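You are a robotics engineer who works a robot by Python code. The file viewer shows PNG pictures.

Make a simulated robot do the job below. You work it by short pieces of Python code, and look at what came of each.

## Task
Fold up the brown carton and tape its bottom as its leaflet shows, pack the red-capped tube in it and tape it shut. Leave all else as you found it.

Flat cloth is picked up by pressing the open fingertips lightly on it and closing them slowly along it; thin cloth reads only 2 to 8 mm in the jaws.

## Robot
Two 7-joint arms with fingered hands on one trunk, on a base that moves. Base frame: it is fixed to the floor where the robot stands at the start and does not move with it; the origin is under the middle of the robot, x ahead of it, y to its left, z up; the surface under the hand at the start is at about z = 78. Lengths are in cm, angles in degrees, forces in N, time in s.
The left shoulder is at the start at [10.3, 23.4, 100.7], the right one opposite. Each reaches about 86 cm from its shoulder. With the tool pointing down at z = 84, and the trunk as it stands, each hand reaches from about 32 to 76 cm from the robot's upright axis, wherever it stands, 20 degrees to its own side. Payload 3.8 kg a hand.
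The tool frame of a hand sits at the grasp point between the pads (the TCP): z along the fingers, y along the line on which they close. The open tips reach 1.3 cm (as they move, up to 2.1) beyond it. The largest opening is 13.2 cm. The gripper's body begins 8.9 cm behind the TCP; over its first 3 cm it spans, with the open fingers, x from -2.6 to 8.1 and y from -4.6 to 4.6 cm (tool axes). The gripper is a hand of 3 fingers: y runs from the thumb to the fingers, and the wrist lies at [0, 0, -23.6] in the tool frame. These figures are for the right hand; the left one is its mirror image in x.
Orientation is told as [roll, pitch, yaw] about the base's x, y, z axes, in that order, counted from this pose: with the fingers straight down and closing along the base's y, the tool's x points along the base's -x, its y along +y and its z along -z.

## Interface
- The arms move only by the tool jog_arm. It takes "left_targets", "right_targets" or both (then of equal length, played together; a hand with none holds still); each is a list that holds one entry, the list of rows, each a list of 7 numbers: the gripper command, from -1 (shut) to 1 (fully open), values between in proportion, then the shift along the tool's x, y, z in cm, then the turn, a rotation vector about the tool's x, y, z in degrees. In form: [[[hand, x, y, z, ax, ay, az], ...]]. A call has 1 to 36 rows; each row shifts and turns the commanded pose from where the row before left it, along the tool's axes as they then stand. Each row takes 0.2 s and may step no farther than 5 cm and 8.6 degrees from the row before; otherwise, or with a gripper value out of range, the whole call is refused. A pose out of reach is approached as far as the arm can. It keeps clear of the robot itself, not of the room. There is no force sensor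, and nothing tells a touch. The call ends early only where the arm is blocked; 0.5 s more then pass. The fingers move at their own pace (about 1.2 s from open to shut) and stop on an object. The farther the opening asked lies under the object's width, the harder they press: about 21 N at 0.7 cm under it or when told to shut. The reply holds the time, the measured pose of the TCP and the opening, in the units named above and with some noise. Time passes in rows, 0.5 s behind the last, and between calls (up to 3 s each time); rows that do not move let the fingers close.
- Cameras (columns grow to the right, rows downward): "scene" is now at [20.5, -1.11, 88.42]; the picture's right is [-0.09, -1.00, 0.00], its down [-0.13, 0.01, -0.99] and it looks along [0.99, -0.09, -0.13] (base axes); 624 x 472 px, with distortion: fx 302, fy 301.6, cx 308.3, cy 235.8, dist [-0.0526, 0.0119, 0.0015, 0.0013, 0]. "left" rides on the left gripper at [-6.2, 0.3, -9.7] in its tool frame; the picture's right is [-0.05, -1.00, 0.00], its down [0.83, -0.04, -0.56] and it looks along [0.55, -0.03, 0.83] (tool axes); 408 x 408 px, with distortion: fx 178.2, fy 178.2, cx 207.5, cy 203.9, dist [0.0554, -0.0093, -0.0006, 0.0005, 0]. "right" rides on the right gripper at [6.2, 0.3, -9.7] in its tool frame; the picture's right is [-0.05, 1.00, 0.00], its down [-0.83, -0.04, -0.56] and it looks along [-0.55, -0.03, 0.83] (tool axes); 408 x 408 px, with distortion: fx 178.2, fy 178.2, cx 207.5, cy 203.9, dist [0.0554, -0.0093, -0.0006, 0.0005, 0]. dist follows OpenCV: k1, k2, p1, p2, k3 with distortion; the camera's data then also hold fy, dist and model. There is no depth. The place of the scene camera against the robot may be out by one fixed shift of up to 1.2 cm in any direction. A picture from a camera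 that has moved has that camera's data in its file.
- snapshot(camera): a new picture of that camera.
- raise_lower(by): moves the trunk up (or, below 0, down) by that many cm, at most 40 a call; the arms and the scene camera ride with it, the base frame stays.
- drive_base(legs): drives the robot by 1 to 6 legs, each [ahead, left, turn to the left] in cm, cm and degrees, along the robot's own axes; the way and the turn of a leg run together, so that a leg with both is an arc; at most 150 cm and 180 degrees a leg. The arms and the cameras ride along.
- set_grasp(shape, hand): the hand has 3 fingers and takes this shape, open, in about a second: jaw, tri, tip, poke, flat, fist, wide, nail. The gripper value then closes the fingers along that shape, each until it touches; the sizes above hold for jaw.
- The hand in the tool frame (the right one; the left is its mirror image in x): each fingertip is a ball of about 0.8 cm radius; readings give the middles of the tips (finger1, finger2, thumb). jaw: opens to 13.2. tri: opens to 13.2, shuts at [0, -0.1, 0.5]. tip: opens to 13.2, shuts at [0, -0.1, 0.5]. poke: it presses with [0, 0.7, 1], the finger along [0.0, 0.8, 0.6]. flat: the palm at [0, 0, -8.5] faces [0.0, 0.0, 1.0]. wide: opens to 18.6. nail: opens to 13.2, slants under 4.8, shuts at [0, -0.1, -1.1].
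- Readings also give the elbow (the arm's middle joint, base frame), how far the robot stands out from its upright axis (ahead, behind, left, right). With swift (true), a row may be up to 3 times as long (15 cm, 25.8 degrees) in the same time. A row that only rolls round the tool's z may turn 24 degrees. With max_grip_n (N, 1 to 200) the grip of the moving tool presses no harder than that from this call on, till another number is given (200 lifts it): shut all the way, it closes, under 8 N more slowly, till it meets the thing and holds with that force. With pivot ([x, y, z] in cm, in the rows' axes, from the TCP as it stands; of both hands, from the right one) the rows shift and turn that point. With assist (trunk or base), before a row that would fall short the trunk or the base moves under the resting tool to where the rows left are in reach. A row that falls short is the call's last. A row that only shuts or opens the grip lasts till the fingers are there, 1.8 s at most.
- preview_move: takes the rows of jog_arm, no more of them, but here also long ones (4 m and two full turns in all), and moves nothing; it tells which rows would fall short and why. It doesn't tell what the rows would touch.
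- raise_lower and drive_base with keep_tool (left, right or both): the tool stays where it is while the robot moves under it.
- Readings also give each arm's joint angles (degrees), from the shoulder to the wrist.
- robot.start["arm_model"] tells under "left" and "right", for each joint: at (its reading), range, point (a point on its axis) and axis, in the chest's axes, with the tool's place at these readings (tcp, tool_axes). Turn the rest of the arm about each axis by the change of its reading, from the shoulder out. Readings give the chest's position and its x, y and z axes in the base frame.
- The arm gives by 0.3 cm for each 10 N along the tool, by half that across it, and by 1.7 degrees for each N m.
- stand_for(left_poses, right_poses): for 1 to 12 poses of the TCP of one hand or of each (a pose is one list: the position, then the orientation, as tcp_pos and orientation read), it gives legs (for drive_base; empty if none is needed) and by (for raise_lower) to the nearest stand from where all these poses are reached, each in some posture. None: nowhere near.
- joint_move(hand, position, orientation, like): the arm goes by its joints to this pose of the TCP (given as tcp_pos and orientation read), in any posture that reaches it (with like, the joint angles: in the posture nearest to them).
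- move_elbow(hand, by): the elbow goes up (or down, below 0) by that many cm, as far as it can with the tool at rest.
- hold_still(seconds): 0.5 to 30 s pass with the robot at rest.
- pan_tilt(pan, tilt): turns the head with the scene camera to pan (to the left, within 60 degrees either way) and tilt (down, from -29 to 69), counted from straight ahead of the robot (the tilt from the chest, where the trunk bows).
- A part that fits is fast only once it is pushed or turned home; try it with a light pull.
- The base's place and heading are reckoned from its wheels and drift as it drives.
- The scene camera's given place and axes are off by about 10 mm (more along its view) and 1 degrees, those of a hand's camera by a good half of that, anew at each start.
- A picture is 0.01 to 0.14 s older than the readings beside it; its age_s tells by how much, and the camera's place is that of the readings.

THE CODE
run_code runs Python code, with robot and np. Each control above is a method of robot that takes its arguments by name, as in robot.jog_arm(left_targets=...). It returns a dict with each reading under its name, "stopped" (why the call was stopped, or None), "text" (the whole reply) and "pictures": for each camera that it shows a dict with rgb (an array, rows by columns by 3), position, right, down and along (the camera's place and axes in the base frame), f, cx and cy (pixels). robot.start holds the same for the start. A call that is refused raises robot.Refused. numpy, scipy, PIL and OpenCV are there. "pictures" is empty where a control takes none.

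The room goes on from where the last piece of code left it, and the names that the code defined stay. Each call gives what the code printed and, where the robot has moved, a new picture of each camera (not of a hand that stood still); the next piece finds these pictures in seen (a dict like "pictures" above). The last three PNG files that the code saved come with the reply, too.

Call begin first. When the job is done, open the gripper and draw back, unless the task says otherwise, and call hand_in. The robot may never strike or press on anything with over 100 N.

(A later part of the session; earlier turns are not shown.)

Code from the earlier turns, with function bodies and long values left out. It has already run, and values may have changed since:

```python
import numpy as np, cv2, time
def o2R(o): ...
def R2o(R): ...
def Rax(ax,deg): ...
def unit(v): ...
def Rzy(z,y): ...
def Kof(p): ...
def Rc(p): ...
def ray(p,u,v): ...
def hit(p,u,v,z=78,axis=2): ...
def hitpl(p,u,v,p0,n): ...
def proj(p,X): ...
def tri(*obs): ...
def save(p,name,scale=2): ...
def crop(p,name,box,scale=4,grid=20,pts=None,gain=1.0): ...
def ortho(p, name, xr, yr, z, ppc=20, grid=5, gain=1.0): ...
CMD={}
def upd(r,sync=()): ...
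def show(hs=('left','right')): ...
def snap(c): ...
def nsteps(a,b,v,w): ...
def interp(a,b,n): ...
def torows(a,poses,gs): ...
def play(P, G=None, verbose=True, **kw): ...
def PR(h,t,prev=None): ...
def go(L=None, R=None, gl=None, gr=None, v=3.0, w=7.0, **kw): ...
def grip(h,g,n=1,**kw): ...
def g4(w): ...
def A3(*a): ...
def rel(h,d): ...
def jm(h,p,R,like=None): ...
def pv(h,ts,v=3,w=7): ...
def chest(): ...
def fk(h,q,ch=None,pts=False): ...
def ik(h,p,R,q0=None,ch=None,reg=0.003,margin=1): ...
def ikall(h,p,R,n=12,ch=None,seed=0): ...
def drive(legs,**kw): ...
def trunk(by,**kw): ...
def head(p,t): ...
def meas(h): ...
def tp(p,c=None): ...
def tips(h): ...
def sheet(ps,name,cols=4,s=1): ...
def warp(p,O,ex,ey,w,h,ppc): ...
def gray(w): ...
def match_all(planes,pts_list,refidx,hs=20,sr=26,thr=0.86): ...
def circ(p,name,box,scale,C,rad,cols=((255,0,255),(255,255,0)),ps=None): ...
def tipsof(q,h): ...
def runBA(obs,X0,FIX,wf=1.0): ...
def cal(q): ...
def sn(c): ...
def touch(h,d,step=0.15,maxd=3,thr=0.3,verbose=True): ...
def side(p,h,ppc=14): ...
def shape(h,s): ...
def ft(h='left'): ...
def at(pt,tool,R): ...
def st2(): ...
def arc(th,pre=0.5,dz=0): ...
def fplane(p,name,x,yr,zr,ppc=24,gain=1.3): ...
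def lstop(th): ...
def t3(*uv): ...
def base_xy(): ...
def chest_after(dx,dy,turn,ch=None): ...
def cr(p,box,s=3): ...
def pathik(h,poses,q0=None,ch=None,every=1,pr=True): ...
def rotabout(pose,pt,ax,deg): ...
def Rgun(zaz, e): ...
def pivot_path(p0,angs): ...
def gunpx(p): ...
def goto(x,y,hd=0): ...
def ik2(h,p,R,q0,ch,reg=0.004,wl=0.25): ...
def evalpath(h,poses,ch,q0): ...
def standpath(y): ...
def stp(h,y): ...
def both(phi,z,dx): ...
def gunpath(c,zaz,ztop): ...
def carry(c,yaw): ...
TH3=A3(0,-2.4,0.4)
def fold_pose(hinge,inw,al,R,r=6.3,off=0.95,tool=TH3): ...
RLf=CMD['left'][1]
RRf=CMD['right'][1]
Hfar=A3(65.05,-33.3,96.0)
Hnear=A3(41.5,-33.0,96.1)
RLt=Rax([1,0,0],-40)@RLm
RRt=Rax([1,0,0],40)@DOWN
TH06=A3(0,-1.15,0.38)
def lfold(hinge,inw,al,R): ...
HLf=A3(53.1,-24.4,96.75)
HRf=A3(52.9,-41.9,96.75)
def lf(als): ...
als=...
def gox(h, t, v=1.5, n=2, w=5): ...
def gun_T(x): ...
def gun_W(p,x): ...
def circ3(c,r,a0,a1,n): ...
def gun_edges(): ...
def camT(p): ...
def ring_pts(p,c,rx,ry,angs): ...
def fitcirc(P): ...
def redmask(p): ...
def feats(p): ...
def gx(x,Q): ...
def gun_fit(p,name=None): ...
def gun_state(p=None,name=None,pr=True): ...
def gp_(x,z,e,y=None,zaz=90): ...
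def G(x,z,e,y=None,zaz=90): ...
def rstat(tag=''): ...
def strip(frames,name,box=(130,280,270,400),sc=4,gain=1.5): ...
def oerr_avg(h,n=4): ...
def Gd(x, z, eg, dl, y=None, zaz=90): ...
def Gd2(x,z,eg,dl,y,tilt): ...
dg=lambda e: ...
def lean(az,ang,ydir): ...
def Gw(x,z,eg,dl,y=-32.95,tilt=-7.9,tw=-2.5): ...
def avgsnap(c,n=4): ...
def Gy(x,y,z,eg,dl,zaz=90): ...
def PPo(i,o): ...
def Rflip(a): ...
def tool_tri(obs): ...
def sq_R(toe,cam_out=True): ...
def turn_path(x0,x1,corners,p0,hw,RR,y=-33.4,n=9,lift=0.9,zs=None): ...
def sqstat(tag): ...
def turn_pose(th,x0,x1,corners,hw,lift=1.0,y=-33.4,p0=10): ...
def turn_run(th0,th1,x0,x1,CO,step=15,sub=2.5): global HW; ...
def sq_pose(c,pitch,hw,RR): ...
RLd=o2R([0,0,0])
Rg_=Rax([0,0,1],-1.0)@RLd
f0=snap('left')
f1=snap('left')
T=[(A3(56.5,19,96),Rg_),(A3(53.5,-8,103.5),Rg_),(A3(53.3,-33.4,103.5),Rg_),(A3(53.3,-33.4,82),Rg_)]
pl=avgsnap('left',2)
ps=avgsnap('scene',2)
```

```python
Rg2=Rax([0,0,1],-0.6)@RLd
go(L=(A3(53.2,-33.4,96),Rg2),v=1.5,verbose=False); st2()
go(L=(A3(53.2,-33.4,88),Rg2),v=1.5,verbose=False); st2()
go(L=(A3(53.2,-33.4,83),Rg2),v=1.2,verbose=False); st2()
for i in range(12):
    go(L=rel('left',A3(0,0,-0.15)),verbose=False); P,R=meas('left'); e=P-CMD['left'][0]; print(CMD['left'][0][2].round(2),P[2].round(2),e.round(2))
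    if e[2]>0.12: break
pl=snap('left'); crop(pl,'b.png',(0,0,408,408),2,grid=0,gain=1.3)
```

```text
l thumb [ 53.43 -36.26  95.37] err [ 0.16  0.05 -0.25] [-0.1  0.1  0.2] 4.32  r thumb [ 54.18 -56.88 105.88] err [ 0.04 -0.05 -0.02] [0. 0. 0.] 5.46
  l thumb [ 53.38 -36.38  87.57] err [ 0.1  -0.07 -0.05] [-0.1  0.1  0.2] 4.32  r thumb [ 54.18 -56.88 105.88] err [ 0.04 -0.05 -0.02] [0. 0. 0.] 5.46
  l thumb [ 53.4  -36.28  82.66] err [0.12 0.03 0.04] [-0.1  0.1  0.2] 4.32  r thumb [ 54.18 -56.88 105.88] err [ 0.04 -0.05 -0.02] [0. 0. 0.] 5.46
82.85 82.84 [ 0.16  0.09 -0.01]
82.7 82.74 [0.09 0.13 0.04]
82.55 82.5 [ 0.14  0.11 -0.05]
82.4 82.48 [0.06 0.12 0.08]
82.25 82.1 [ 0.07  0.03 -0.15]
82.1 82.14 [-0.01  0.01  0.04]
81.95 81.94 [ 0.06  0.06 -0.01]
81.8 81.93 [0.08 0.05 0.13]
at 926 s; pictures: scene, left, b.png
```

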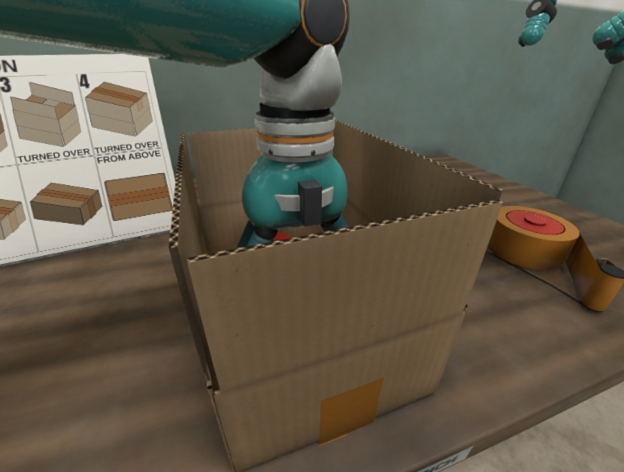

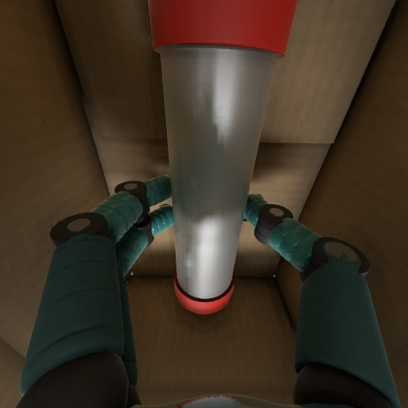

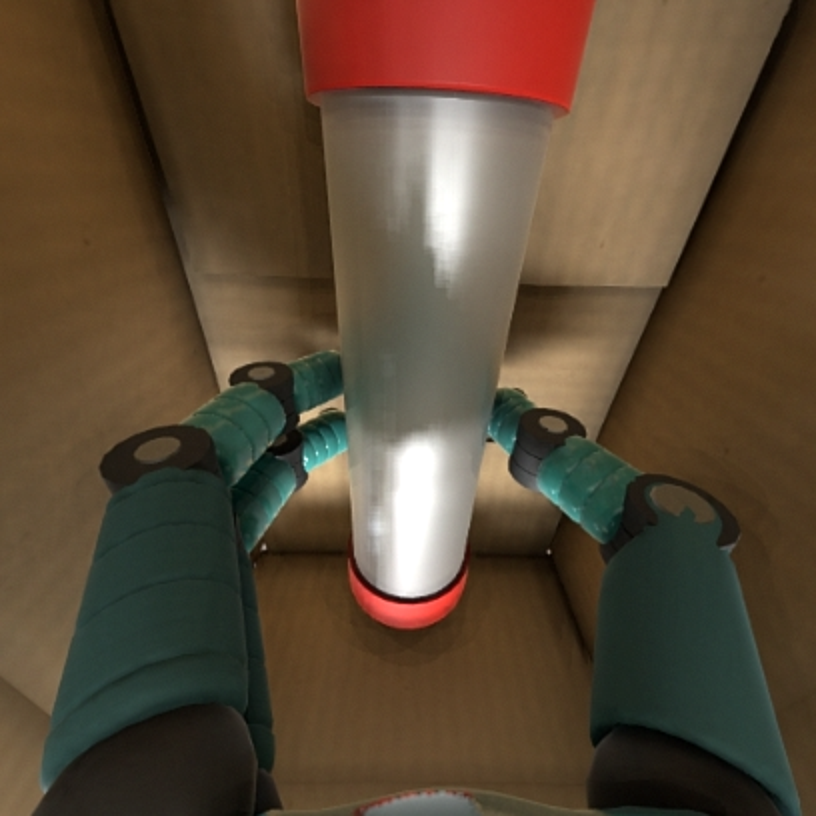

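```python
for i in range(5):
    go(L=rel('left',A3(0,0,-0.12)),verbose=False); P,R=meas('left'); e=P-CMD['left'][0]; print(CMD['left'][0][2].round(2),P[2].round(2),e.round(2))
    if e[2]>0.28: break
go(L=rel('left',A3(0,0,0.15)),verbose=False)
grip('left',g4(5.7)); upd(robot.hold_still(seconds=1.0)); ft('left')
go(L=rel('left',A3(0,0,5)),v=1.0,verbose=False); go(L=(A3(53.2,-33.4,101),Rg2),v=2)
upd(robot.hold_still(seconds=1.0))
pl=avgsnap('left',2); crop(pl,'b.png',(0,0,408,408),2.5,grid=0,gain=1.2)
```

```text
81.68 81.9 [0.08 0.05 0.22]
81.56 81.89 [0.05 0.07 0.33]
L p [ 53.31 -33.3   81.72] z [-0. -0. -1.] y [ 0.01  1.   -0.  ] w 5.76 err [0.11 0.1  0.01] [-0.1  0.   0.2] q [89.1, 8.3, -78.2, 65.4, -101.3, 81.1, -15.4]
929.0 5.76 [[-1.2, 3.72, 0.52], [1.15, 3.68, 0.51], [0.0, -3.76, 0.37]]
L p [ 53.36 -33.37 101.08] z [-0. -0. -1.] y [ 0.01  1.   -0.  ] w 5.75 err [0.16 0.03 0.08] [-0.1  0.   0.2] q [105.2, 14.9, -67.1, 70.8, -88.7, 96.5, -12.8]
at 934 s; pictures: scene, left, b.png
```

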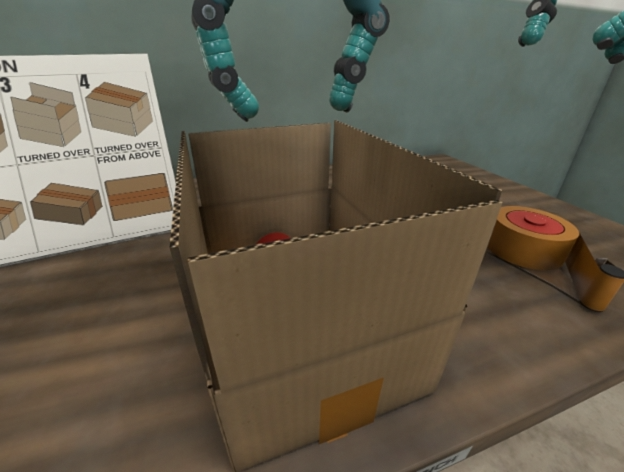

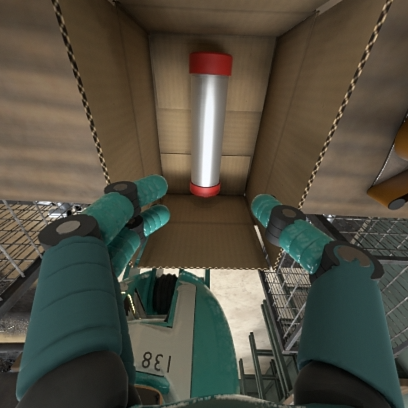

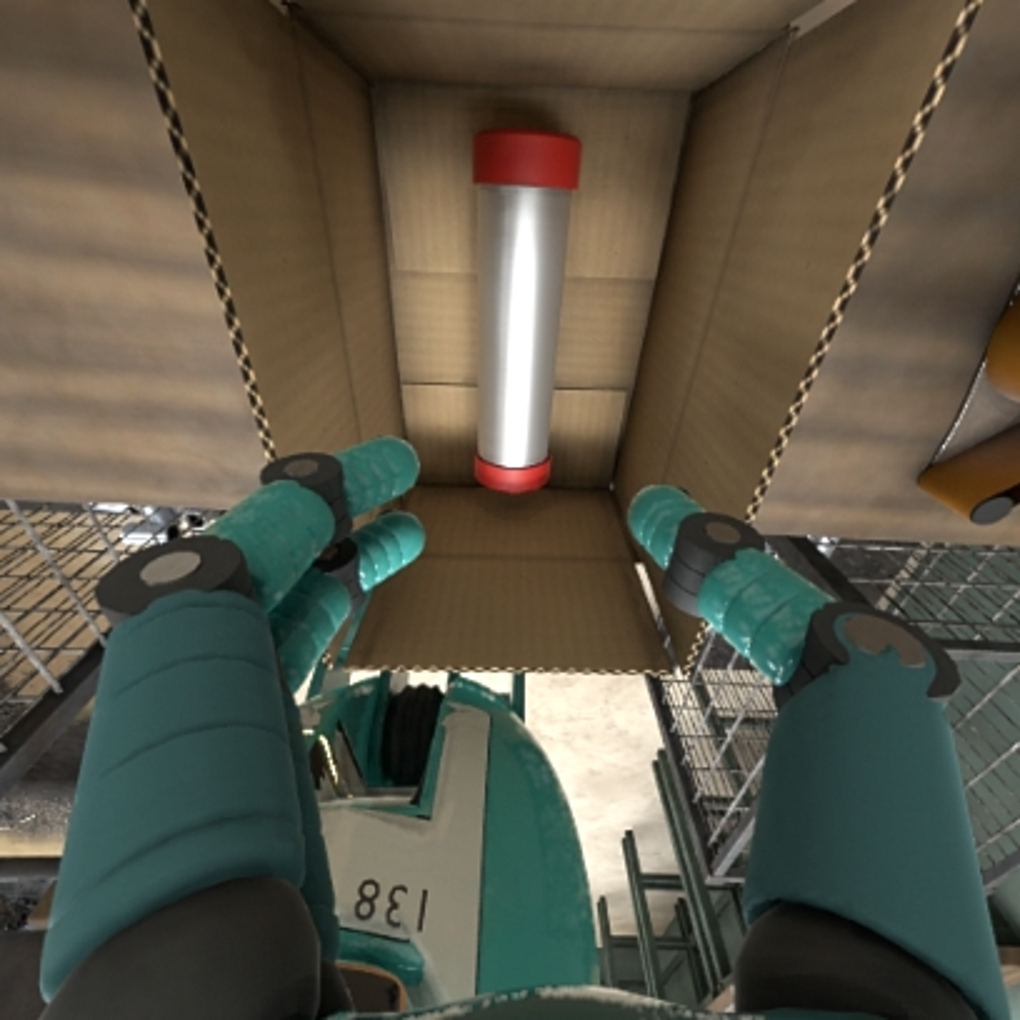

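```python
print('RLf',RLf.round(2).tolist(),'RRf',RRf.round(2).tolist(),'Hfar',Hfar,'Hnear',Hnear,'TH3',TH3)
print('RLt',RLt.round(2).tolist(),'RRt',RRt.round(2).tolist(),HLf,HRf,TH06,als)
ps=avgsnap('scene',2)
print('near hinge L/R',tri((pl,352/2.5,588/2.5),(ps,217,390)) if False else '', hit(pl,637/2.5,562/2.5,z=87.85),'far hinge',hit(pl,291/2.5,8/2.5,z=87.85),hit(pl,790/2.5,30/2.5,z=87.85))
print('near flap top',hit(pl,345/2.5,668/2.5,z=96.3),hit(pl,680/2.5,673/2.5,z=96.3))
print('floor',hit(pl,372/2.5,83/2.5,z=78.7),hit(pl,692/2.5,92/2.5,z=78.7),hit(pl,612/2.5,490/2.5,z=78.7))
print('scene near hinge',hit(ps,217,391,z=41.2,axis=0),hit(ps,464,311,z=41.2,axis=0),'top',hit(ps,188,259,z=41.3,axis=0),hit(ps,502,203,z=41.3,axis=0))
print('tube',hit(pl,527/2.5,128/2.5,z=84),hit(pl,513/2.5,491/2.5,z=84))
```

```text
RLf [[-0.01, -1.0, 0.01], [-0.98, 0.01, 0.18], [-0.18, -0.0, -0.98]] RRf [[0.02, 1.0, 0.0], [0.98, -0.02, 0.18], [0.18, 0.0, -0.98]] Hfar [ 65.05 -33.3   96.  ] Hnear [ 41.5 -33.   96.1] TH3 [ 0.  -2.4  0.4]
RLt [[1.0, -0.0, 0.0], [-0.0, -0.77, -0.64], [0.0, 0.64, -0.77]] RRt [[-1.0, 0.0, 0.0], [0.0, 0.77, 0.64], [0.0, 0.64, -0.77]] [ 53.1  -24.4   96.75] [ 52.9  -41.9   96.75] [ 0.   -1.15  0.38] [93]
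near hinge L/R  [ 40.77 -41.71  87.85] far hinge [ 65.06 -24.77  87.85] [ 65.31 -42.26  87.85]
near flap top [ 40.28 -24.92  96.3 ] [ 40.48 -42.    96.3 ]
floor [ 64.79 -25.12  78.7 ] [ 65.19 -41.82  78.7 ] [ 40.97 -41.68  78.7 ]
scene near hinge [ 41.2  -24.83  87.49] [ 41.2  -41.97  87.87] top [ 41.3  -25.    96.24] [ 41.3  -41.99  96.24]
tube [ 62.89 -33.16  84.  ] [ 43.7  -33.24  84.  ]
at 934 s; pictures: none, as the robot has not moved
```

```python
go(L=(A3(50,-22,108),Rax([0,0,1],45)@RLd),v=3,w=7)
goto(8.5,-35,0); head(0,35)
HN=A3(41.25,-33.4,87.8); HF=A3(65.2,-33.4,87.8)
FI3=A3(0,2.35,0.5)
t0=fold_pose(HN,[1,0,0],-4,RLf,r=6.0,off=1.3,tool=FI3)
K=[(t0[0]+A3(0,0,8),RLf),t0]+[fold_pose(HN,[1,0,0],a,RLf,r=6.0,tool=FI3) for a in (45,90,115)]+[fold_pose(HF,[-1,0,0],a,RLf,r=6.0) for a in (0,60,115)]
pathik('left',K); 
go(L=K[0],gl=g4(3),v=3,w=7); ft('left')
pl=avgsnap('left',2); ps=avgsnap('scene',2)
bx_=[A3(x,y,z) for x in(41.25,65.2) for y in(-24.9,-41.9) for z in(87.8,96.3)]
crop(pl,'b.png',(0,0,408,408),2.5,grid=0,pts=bx_); crop(ps,'a.png',(0,0,624,472),2,grid=0,pts=bx_)
```

```text
L p [ 50.11 -21.9  107.95] z [ 0. -0. -1.] y [-0.71  0.7  -0.01] w 5.75 err [ 0.11  0.1  -0.05] [-0.3 -0.1  0.2] q [105.9, 37.1, -63.4, 96.0, -78.6, 100.5, 38.6]
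None [] [4.74, -35.08, -5.8] [48.4, 28.0, 34.7, 61.7]
(array([  8.44, -34.38,   0.  ]), 0.2999999999999998)
0 [ 41.9 -33.5 102.2] z [ 0.01  0.18 -0.98] [108.  34. -73. 111. -77.  98.  99.] 0.0 elb [ 44.  -8. 126.]
1 [ 41.9 -33.5  94.2] z [ 0.01  0.18 -0.98] [101.  31. -80. 112. -87.  93. 100.] 0.0 elb [ 44.  -8. 121.]
2 [ 47.2 -33.5  93.2] z [ 0.01  0.18 -0.98] [100.  31. -81. 101. -88.  92.  90.] 0.0 elb [ 44.  -8. 120.]
3 [ 49.6 -33.5  89.3] z [ 0.01  0.18 -0.98] [ 97.  29. -84.  95. -92.  89.  85.] 0.0 elb [ 44.  -9. 118.]
4 [ 49.4 -33.5  86.6] z [ 0.01  0.18 -0.98] [ 95.  28. -85.  94. -95.  87.  86.] 0.0 elb [ 44.  -9. 117.]
5 [ 63.7 -33.4  94.2] z [ 0.01  0.18 -0.98] [102.  19. -81.  54. -90.  93.  55.] 0.0 elb [ 44. -15. 120.]
6 [ 58.1 -33.4  92. ] z [ 0.01  0.18 -0.98] [100.  25. -82.  74. -90.  91.  68.] 0.0 elb [ 45. -11. 119.]
7 [ 57.  -33.4  86.5] z [ 0.01  0.18 -0.98] [ 95.  24. -85.  75. -94.  87.  70.] 0.0 elb [ 44. -11. 116.]
L p [ 42.05 -33.65 102.22] z [ 0.01  0.18 -0.98] y [-1.    0.01 -0.  ] w 2.98 err [ 0.17 -0.13  0.03] [ 0.1 -0.   0. ] q [107.3, 33.8, -72.3, 110.2, -77.7, 99.4, 98.6]
941.0 2.98 [[-1.21, 2.3, 0.55], [1.17, 2.28, 0.48], [0.03, -2.44, 0.46]]
at 941 s; pictures: scene, right, left, b.png, a.png
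```

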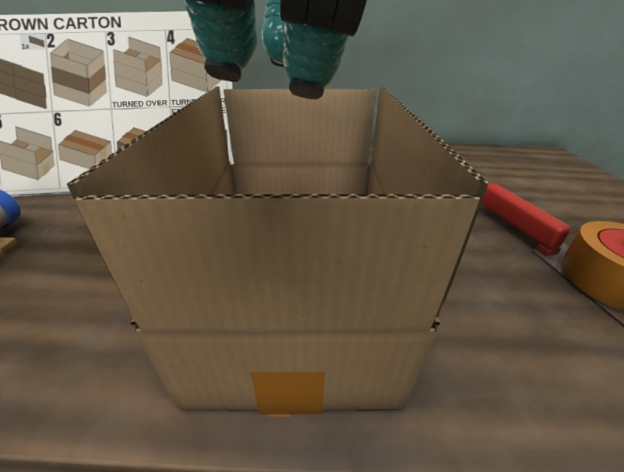

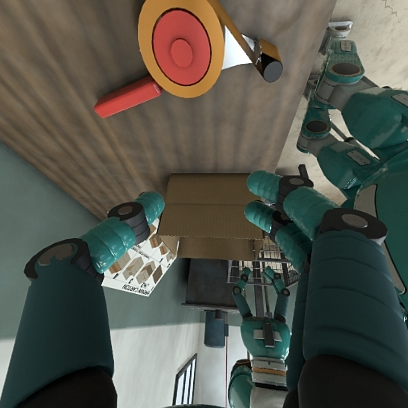

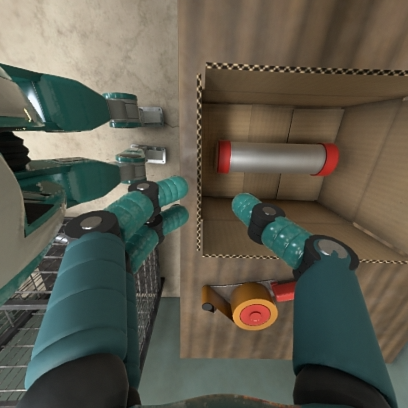

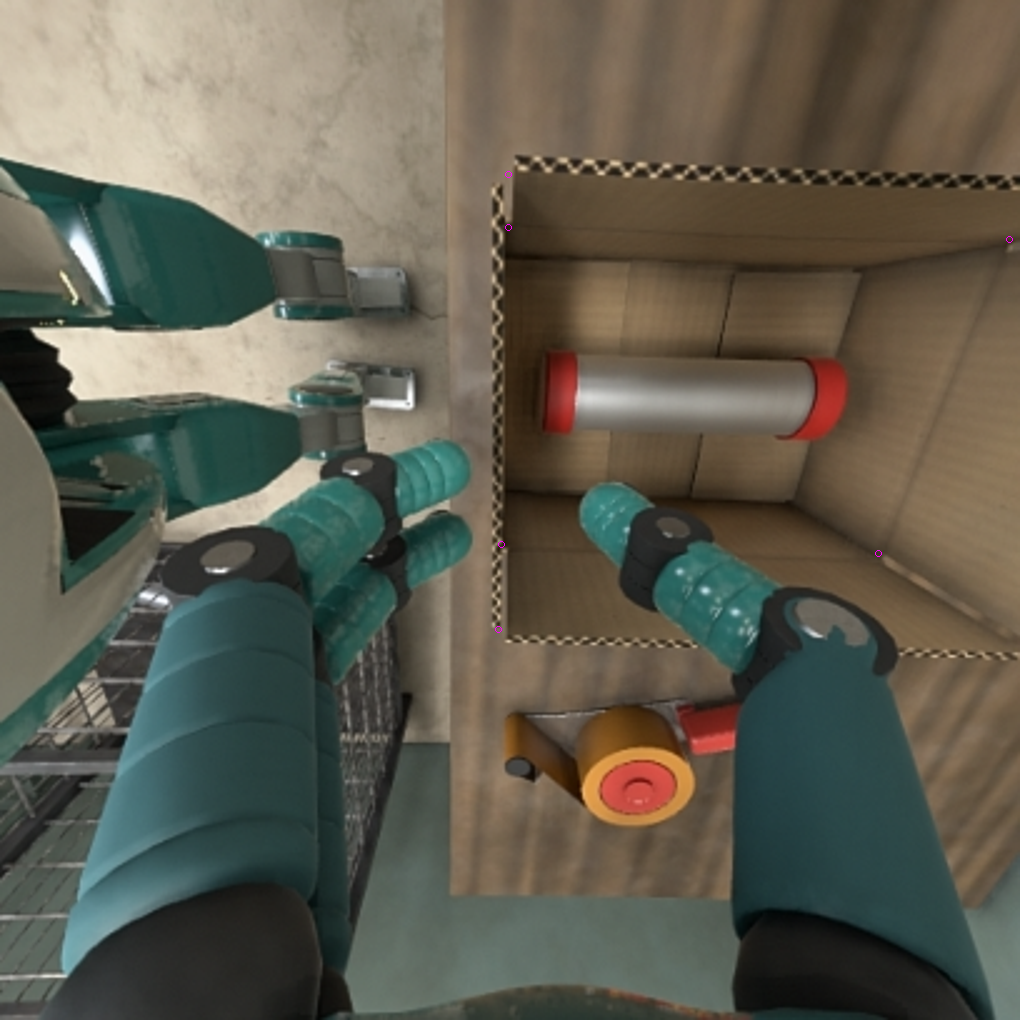

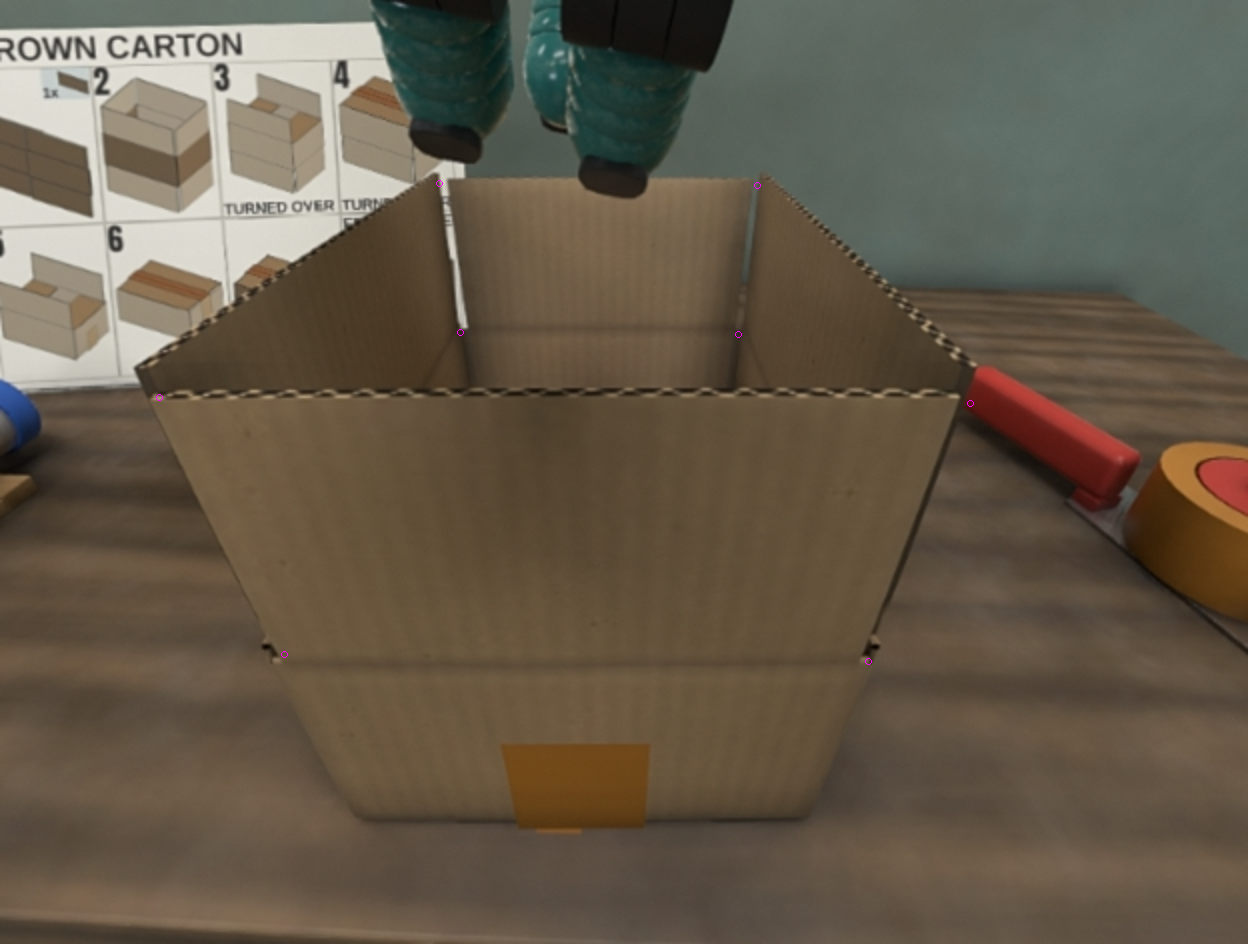

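```python
HN=A3(41.15,-33.3,87.8); HF=A3(65.25,-33.3,87.85)
ref=snap('scene')
def boxshift(box=(235,360,340,425)):
    s_=snap('scene'); a=cv2.cvtColor(ref['rgb'],cv2.COLOR_RGB2GRAY); b=cv2.cvtColor(s_['rgb'],cv2.COLOR_RGB2GRAY)
    m=cv2.matchTemplate(b[box[1]-25:min(box[3]+25,472),box[0]-25:box[2]+25],a[box[1]:box[3],box[0]:box[2]],cv2.TM_CCOEFF_NORMED); _,v,_,loc=cv2.minMaxLoc(m)
    return (loc[0]-25,loc[1]-25),round(v,2)
fn=lambda a,r=6.3: fold_pose(HN,[1,0,0],a,RLf,r=r,tool=FI3)
go(L=fold_pose(HN,[1,0,0],-4,RLf,r=6.3,off=1.3,tool=FI3),v=2,verbose=False)
for a in (5,15,25,35,45):
    go(L=[fn(a-5),fn(a)],v=0.8,verbose=False); d=boxshift(); print(a,d)
    if abs(d[0][1])>7: break
pl=snap('left'); crop(pl,'b.png',(0,0,408,408),2,grid=0)
```

```text
5 ((0, 0), 0.97)
15 ((0, 0), 0.99)
25 ((2, -16), 0.95)
at 945 s; pictures: scene, left, b.png
```

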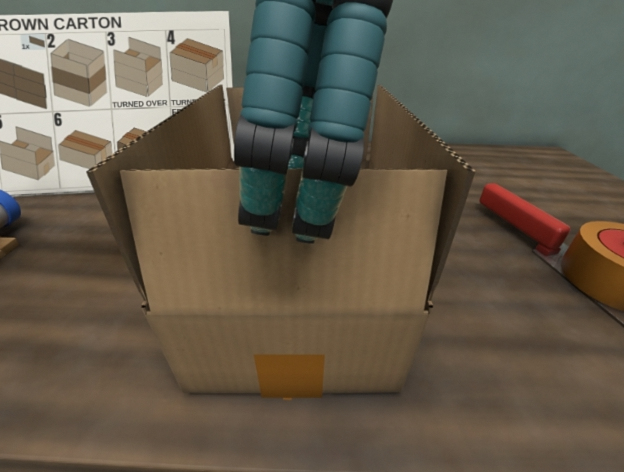

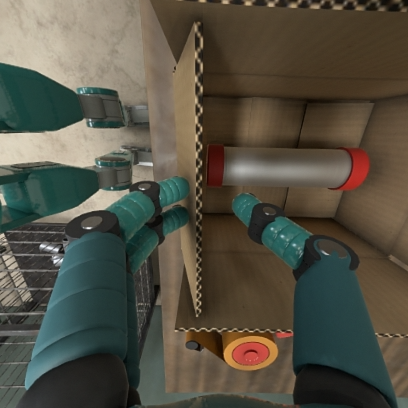

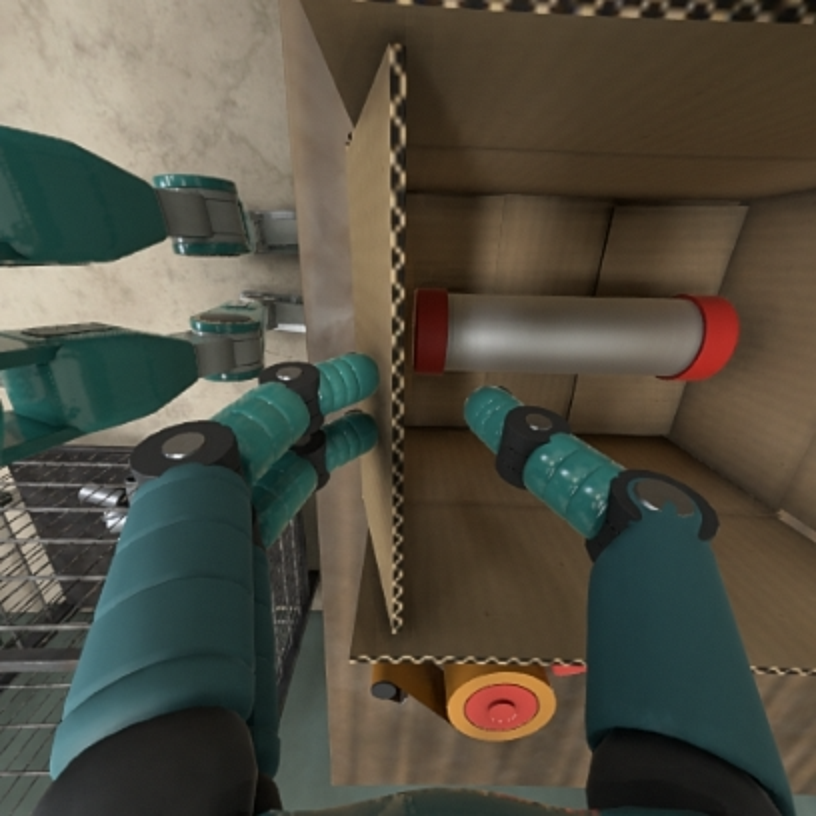

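```python
go(L=[fn(10),(fn(10)[0]+A3(0,0,8),RLf)],v=2,verbose=False)
go(L=(A3(62,-30,104),RLf),gl=g4(5),v=3)
tR=(A3(44,-58,106),RRf); q,e=ik('right',*tR,[75,70,-50,115,90,-95,40]); print(q.round(),e)
jm('right',*tR,like=[float(a) for a in q]); grip('right',g4(3))
pl=avgsnap('left',2); ps=avgsnap('scene',2)
ortho(pl,'b.png',(40,72),(-46,-20),96.35,ppc=28,grid=2)
print('near hinge',hit(ps,148,311,z=87.8),hit(ps,428,311,z=87.8)); crop(ps,'a.png',(60,60,560,440),2.5,grid=20)
```

```text
L p [ 62.   -30.03 104.  ] z [ 0.    0.18 -0.98] y [-1.    0.02  0.  ] w 4.99 err [ 0.   -0.03  0.  ] [ 0.1  0.2 -0.2] q [109.4, 29.8, -78.6, 65.2, -83.5, 100.4, 56.8]
[ 76.  84. -43. 125. 111. -92.  64.] 0.0010793893442101205
R p [ 43.96 -58.08 105.96] z [ 0.01  0.18 -0.98] y [ 1.   -0.02  0.01] w 5.46 err [-0.04 -0.08 -0.04] [-0.  -0.2  0.1] q [75.6, 84.2, -41.4, 125.3, 110.7, -92.4, 63.6]
R p [ 44.   -58.08 105.95] z [ 0.01  0.18 -0.98] y [ 1.   -0.02  0.01] w 3.03 err [ 0.   -0.08 -0.05] [-0.  -0.2  0.1] q [75.6, 84.2, -41.4, 125.2, 110.6, -92.4, 63.6]
near hinge [ 42.35 -24.83  87.8 ] [ 42.59 -41.95  87.8 ]
at 954 s; pictures: scene, right, left, b.png, a.png
```

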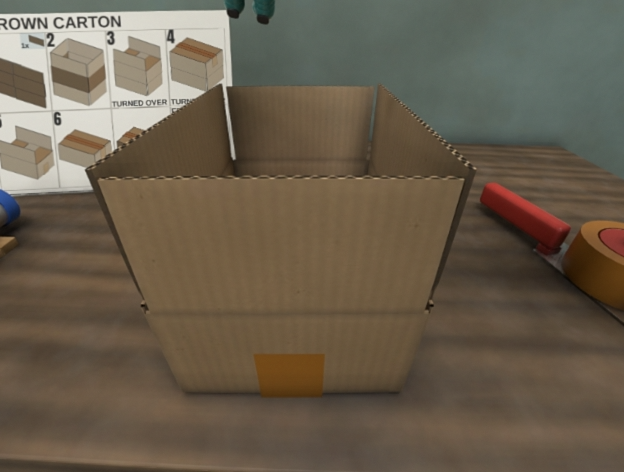

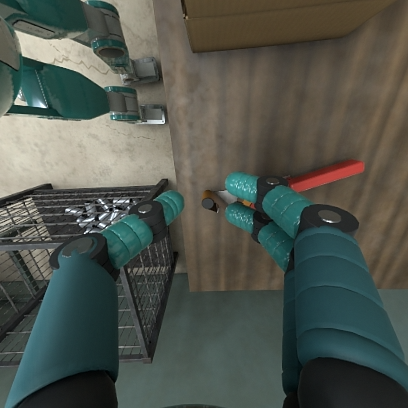

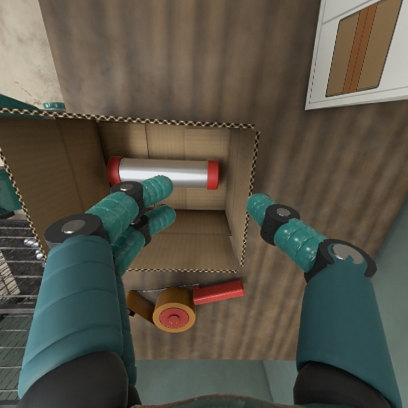

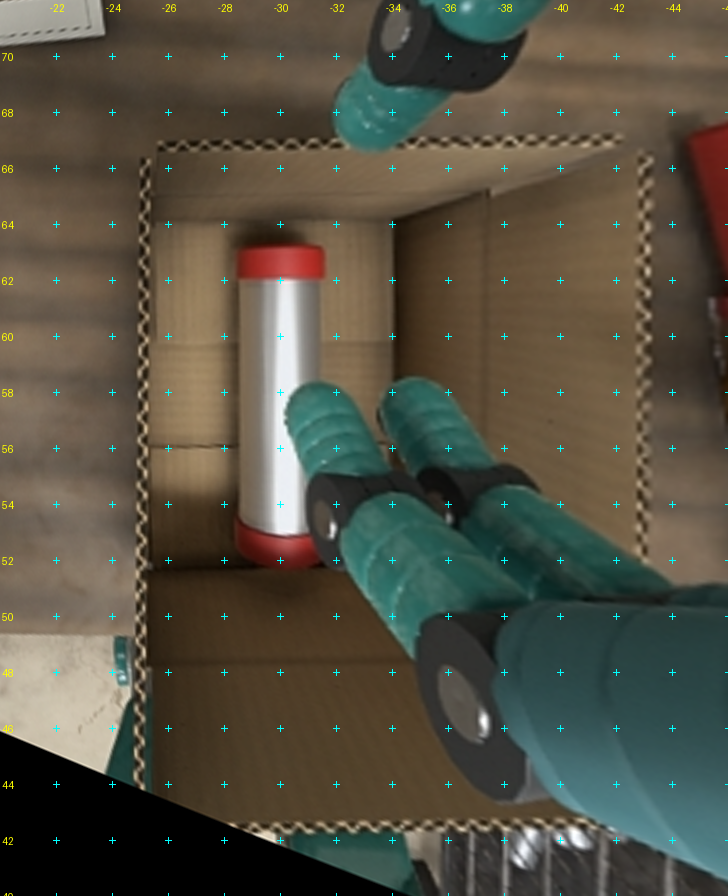

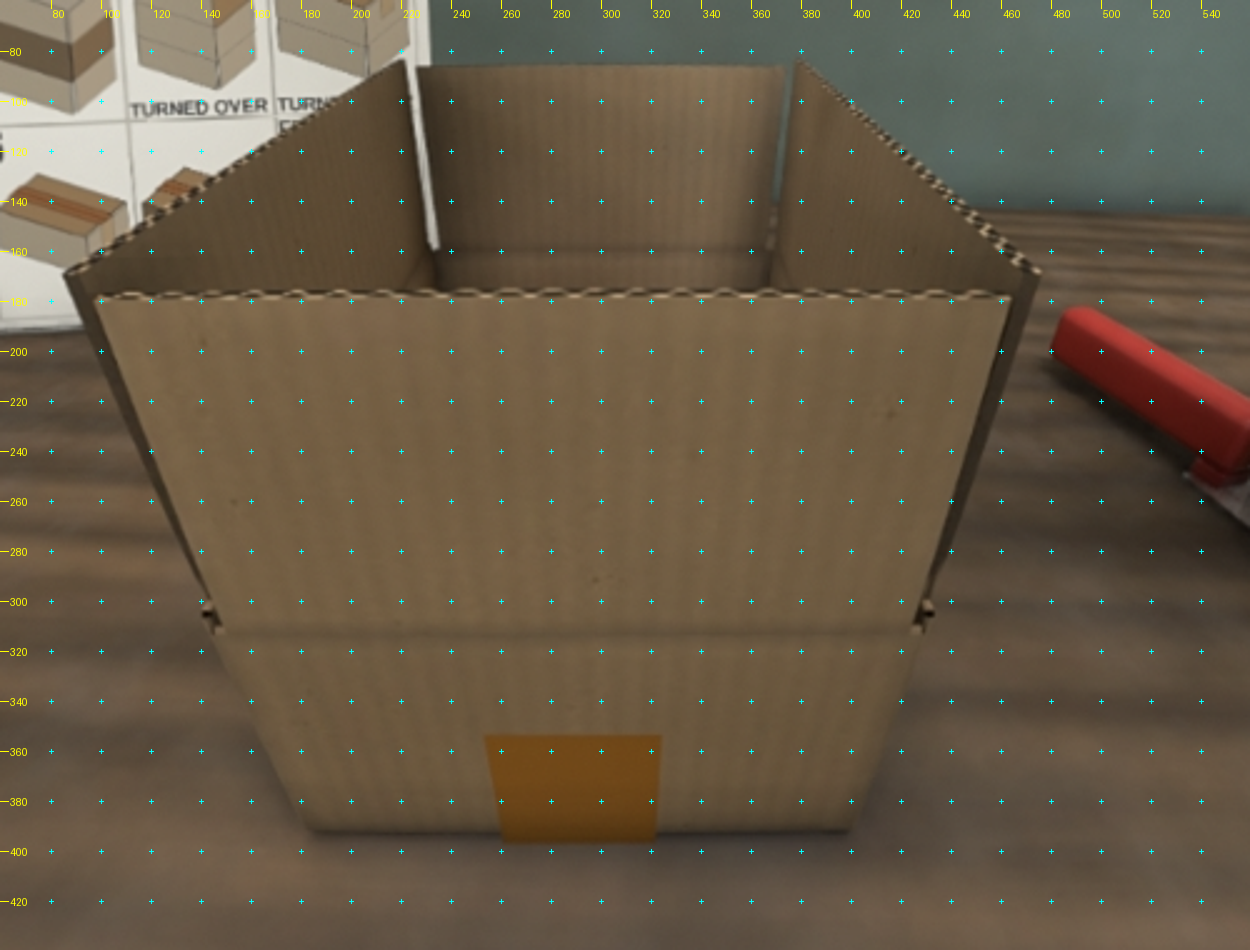

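```python
import inspect
from PIL import Image
ps=avgsnap('scene'); pl=avgsnap('left'); pr=avgsnap('right')
Image.fromarray(ps['rgb'].astype(np.uint8)).resize((1248,944),Image.LANCZOS).save('s.png')
Image.fromarray(pl['rgb'].astype(np.uint8)).resize((816,816),Image.LANCZOS).save('l.png')
Image.fromarray(pr['rgb'].astype(np.uint8)).resize((816,816),Image.LANCZOS).save('r.png')
show()
```

```text
L p [ 62.03 -30.03 103.99] z [ 0.01  0.18 -0.98] y [-1.    0.01 -0.01] w 4.99 err [ 0.03 -0.03 -0.01] [ 0.2 -0.1 -0. ] q [109.7, 30.0, -78.5, 65.6, -83.6, 100.4, 57.1]
R p [ 44.   -58.08 105.95] z [ 0.01  0.18 -0.98] y [ 1.   -0.02  0.01] w 3.03 err [ 0.   -0.08 -0.05] [-0.  -0.2  0.1] q [75.6, 84.2, -41.4, 125.2, 110.6, -92.4, 63.6]
at 954 s; pictures: s.png, l.png, r.png
```

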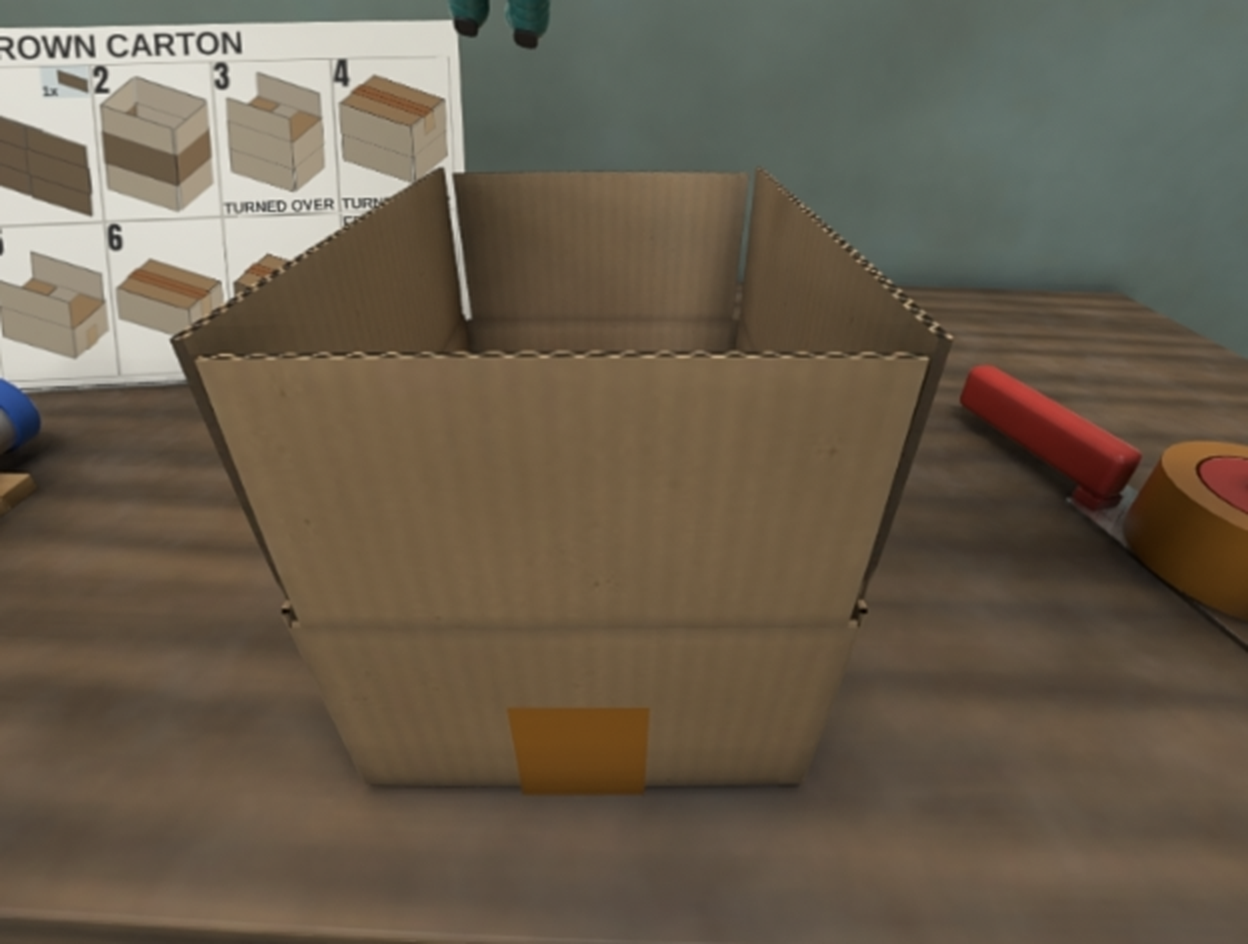

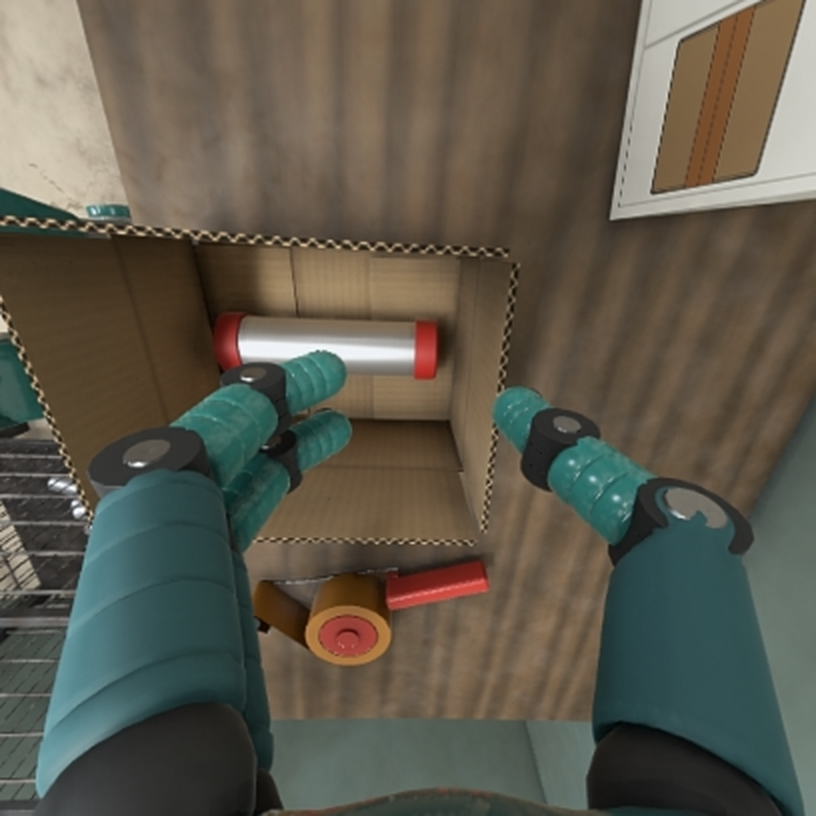

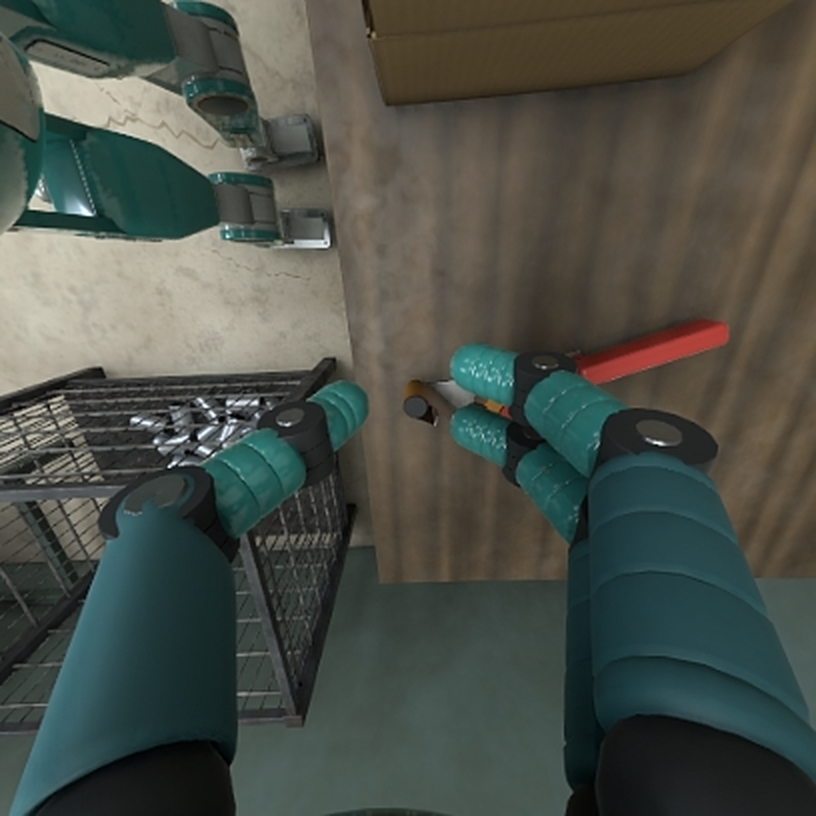

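```python
HN=A3(42.5,-33.5,87.8); HF=A3(66.7,-33.5,87.85)
TH5=A3(0,-3.4,0.4)
go(L=at(A3(68.6,-33.5,99.0),TH5,RLf))
print(tips('left'))
p=avgsnap('left')
pts=[A3(66.8,y,96.3) for y in(-26,-30,-33.5,-37,-41)]+[A3(66.5,y,87.85) for y in(-26,-33.5,-41)]
crop(p,'l.png',(0,0,408,408),scale=2.5,grid=0,pts=pts,gain=1.2)
ref=snap('scene')
```

```text
L p [ 65.29 -33.56  99.43] z [ 0.01  0.18 -0.98] y [-1.    0.01 -0.  ] w 4.99 err [ 0.09 -0.04  0.05] [ 0.2 -0.   0. ] q [108.0, 17.7, -80.8, 46.3, -86.5, 96.9, 49.2]
[[ 61.98 -32.24  99.17]
 [ 62.04 -34.66  98.77]
 [ 68.69 -33.57  98.99]]
at 955 s; pictures: scene, left, l.png
```

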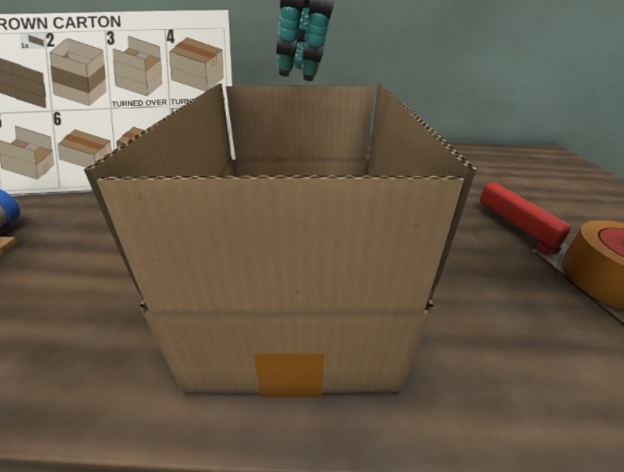

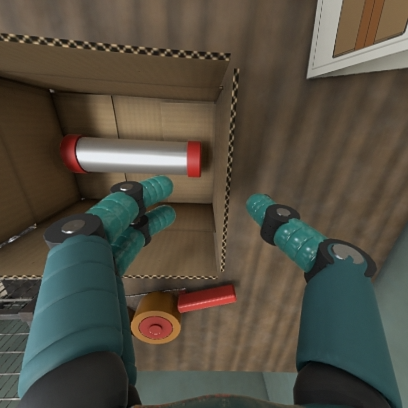

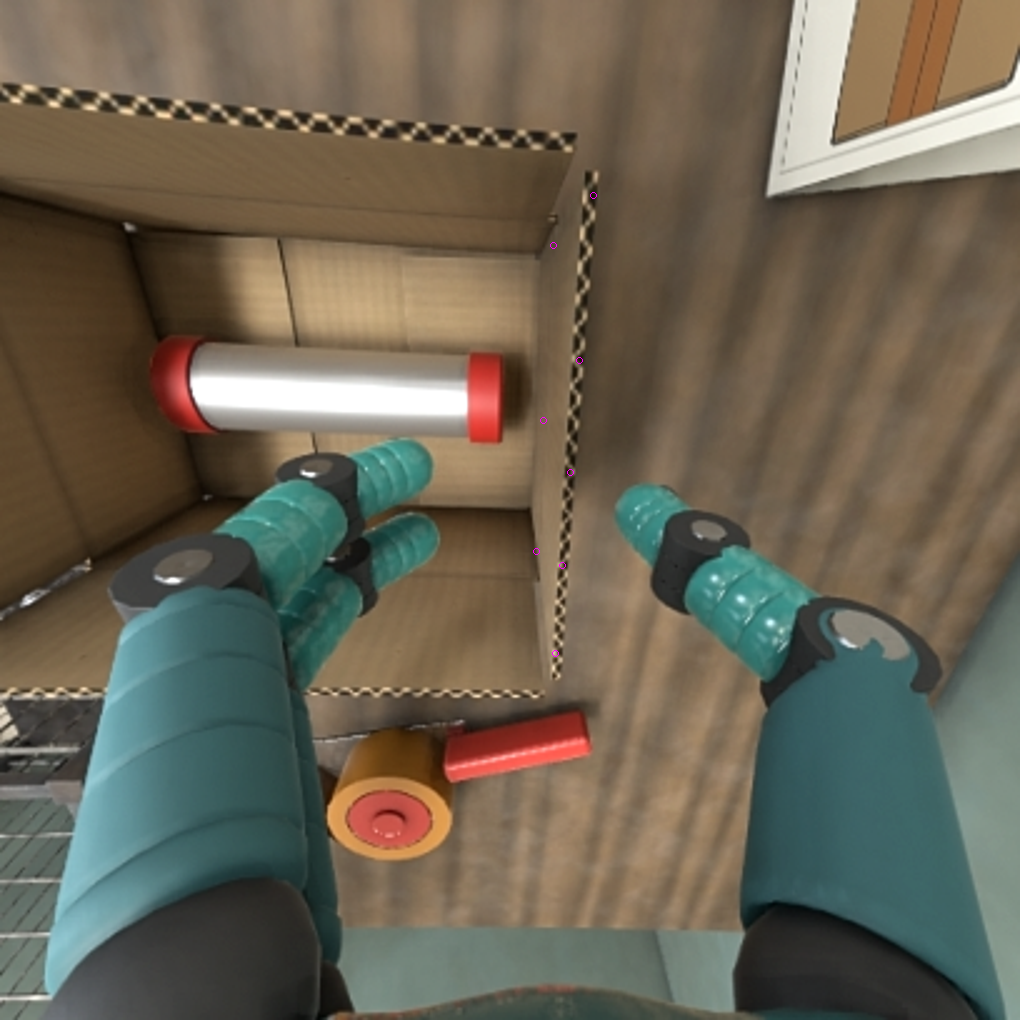

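```python
go(L=at(A3(68.3,-33.5,89.1),TH5,RLf),v=2)
gox('left',at(A3(67.8,-33.5,89.1),TH5,RLf),v=0.5)
print(boxshift())
t0=fold_pose(HN,[1,0,0],-12,RRf,r=6); print(t0[0])
go(R=(t0[0]+A3(0,0,8),RRf))
p=avgsnap('right')
pts=[A3(42.5,y,96.3) for y in(-26,-30,-33.5,-37,-41)]+[A3(42.7,y,87.85) for y in(-26,-33.5,-41)]
crop(p,'r.png',(0,0,408,408),scale=2.5,grid=0,pts=pts,gain=1.2)
st2()
```

```text
L p [ 65.08 -33.52  89.47] z [ 0.01  0.18 -0.98] y [-1.    0.01 -0.01] w 4.99 err [ 0.18 -0.   -0.01] [ 0.2 -0.1 -0. ] q [99.7, 15.0, -84.4, 46.6, -90.4, 88.4, 50.9]
L p [ 64.52 -33.43  89.39] z [-0.    0.18 -0.98] y [-1.    0.02  0.  ] w 5.01 err [ 0.24 -0.   -0.04] [-0.2  0.2  0. ] q [99.5, 15.9, -84.3, 48.8, -90.1, 88.7, 52.0]
((0, 0), 0.99)
[ 42.72 -33.61  93.87]
R p [ 42.67 -33.65 101.71] z [ 0.01  0.18 -0.98] y [ 1.   -0.02  0.01] w 2.94 err [-0.05 -0.03 -0.16] [-0.1 -0.2  0.1] q [92.6, 39.9, -58.3, 117.9, 93.5, -91.9, 98.3]
  l thumb [ 67.81 -33.5   88.87] err [ 0.13 -0.06 -0.1 ] [-0.2  0.2  0.1] 5.01  r thumb [ 40.28 -33.47 101.33] err [-0.05 -0.03 -0.16] [-0.1 -0.2  0.1] 2.94
at 961 s; pictures: scene, right, left, r.png
```

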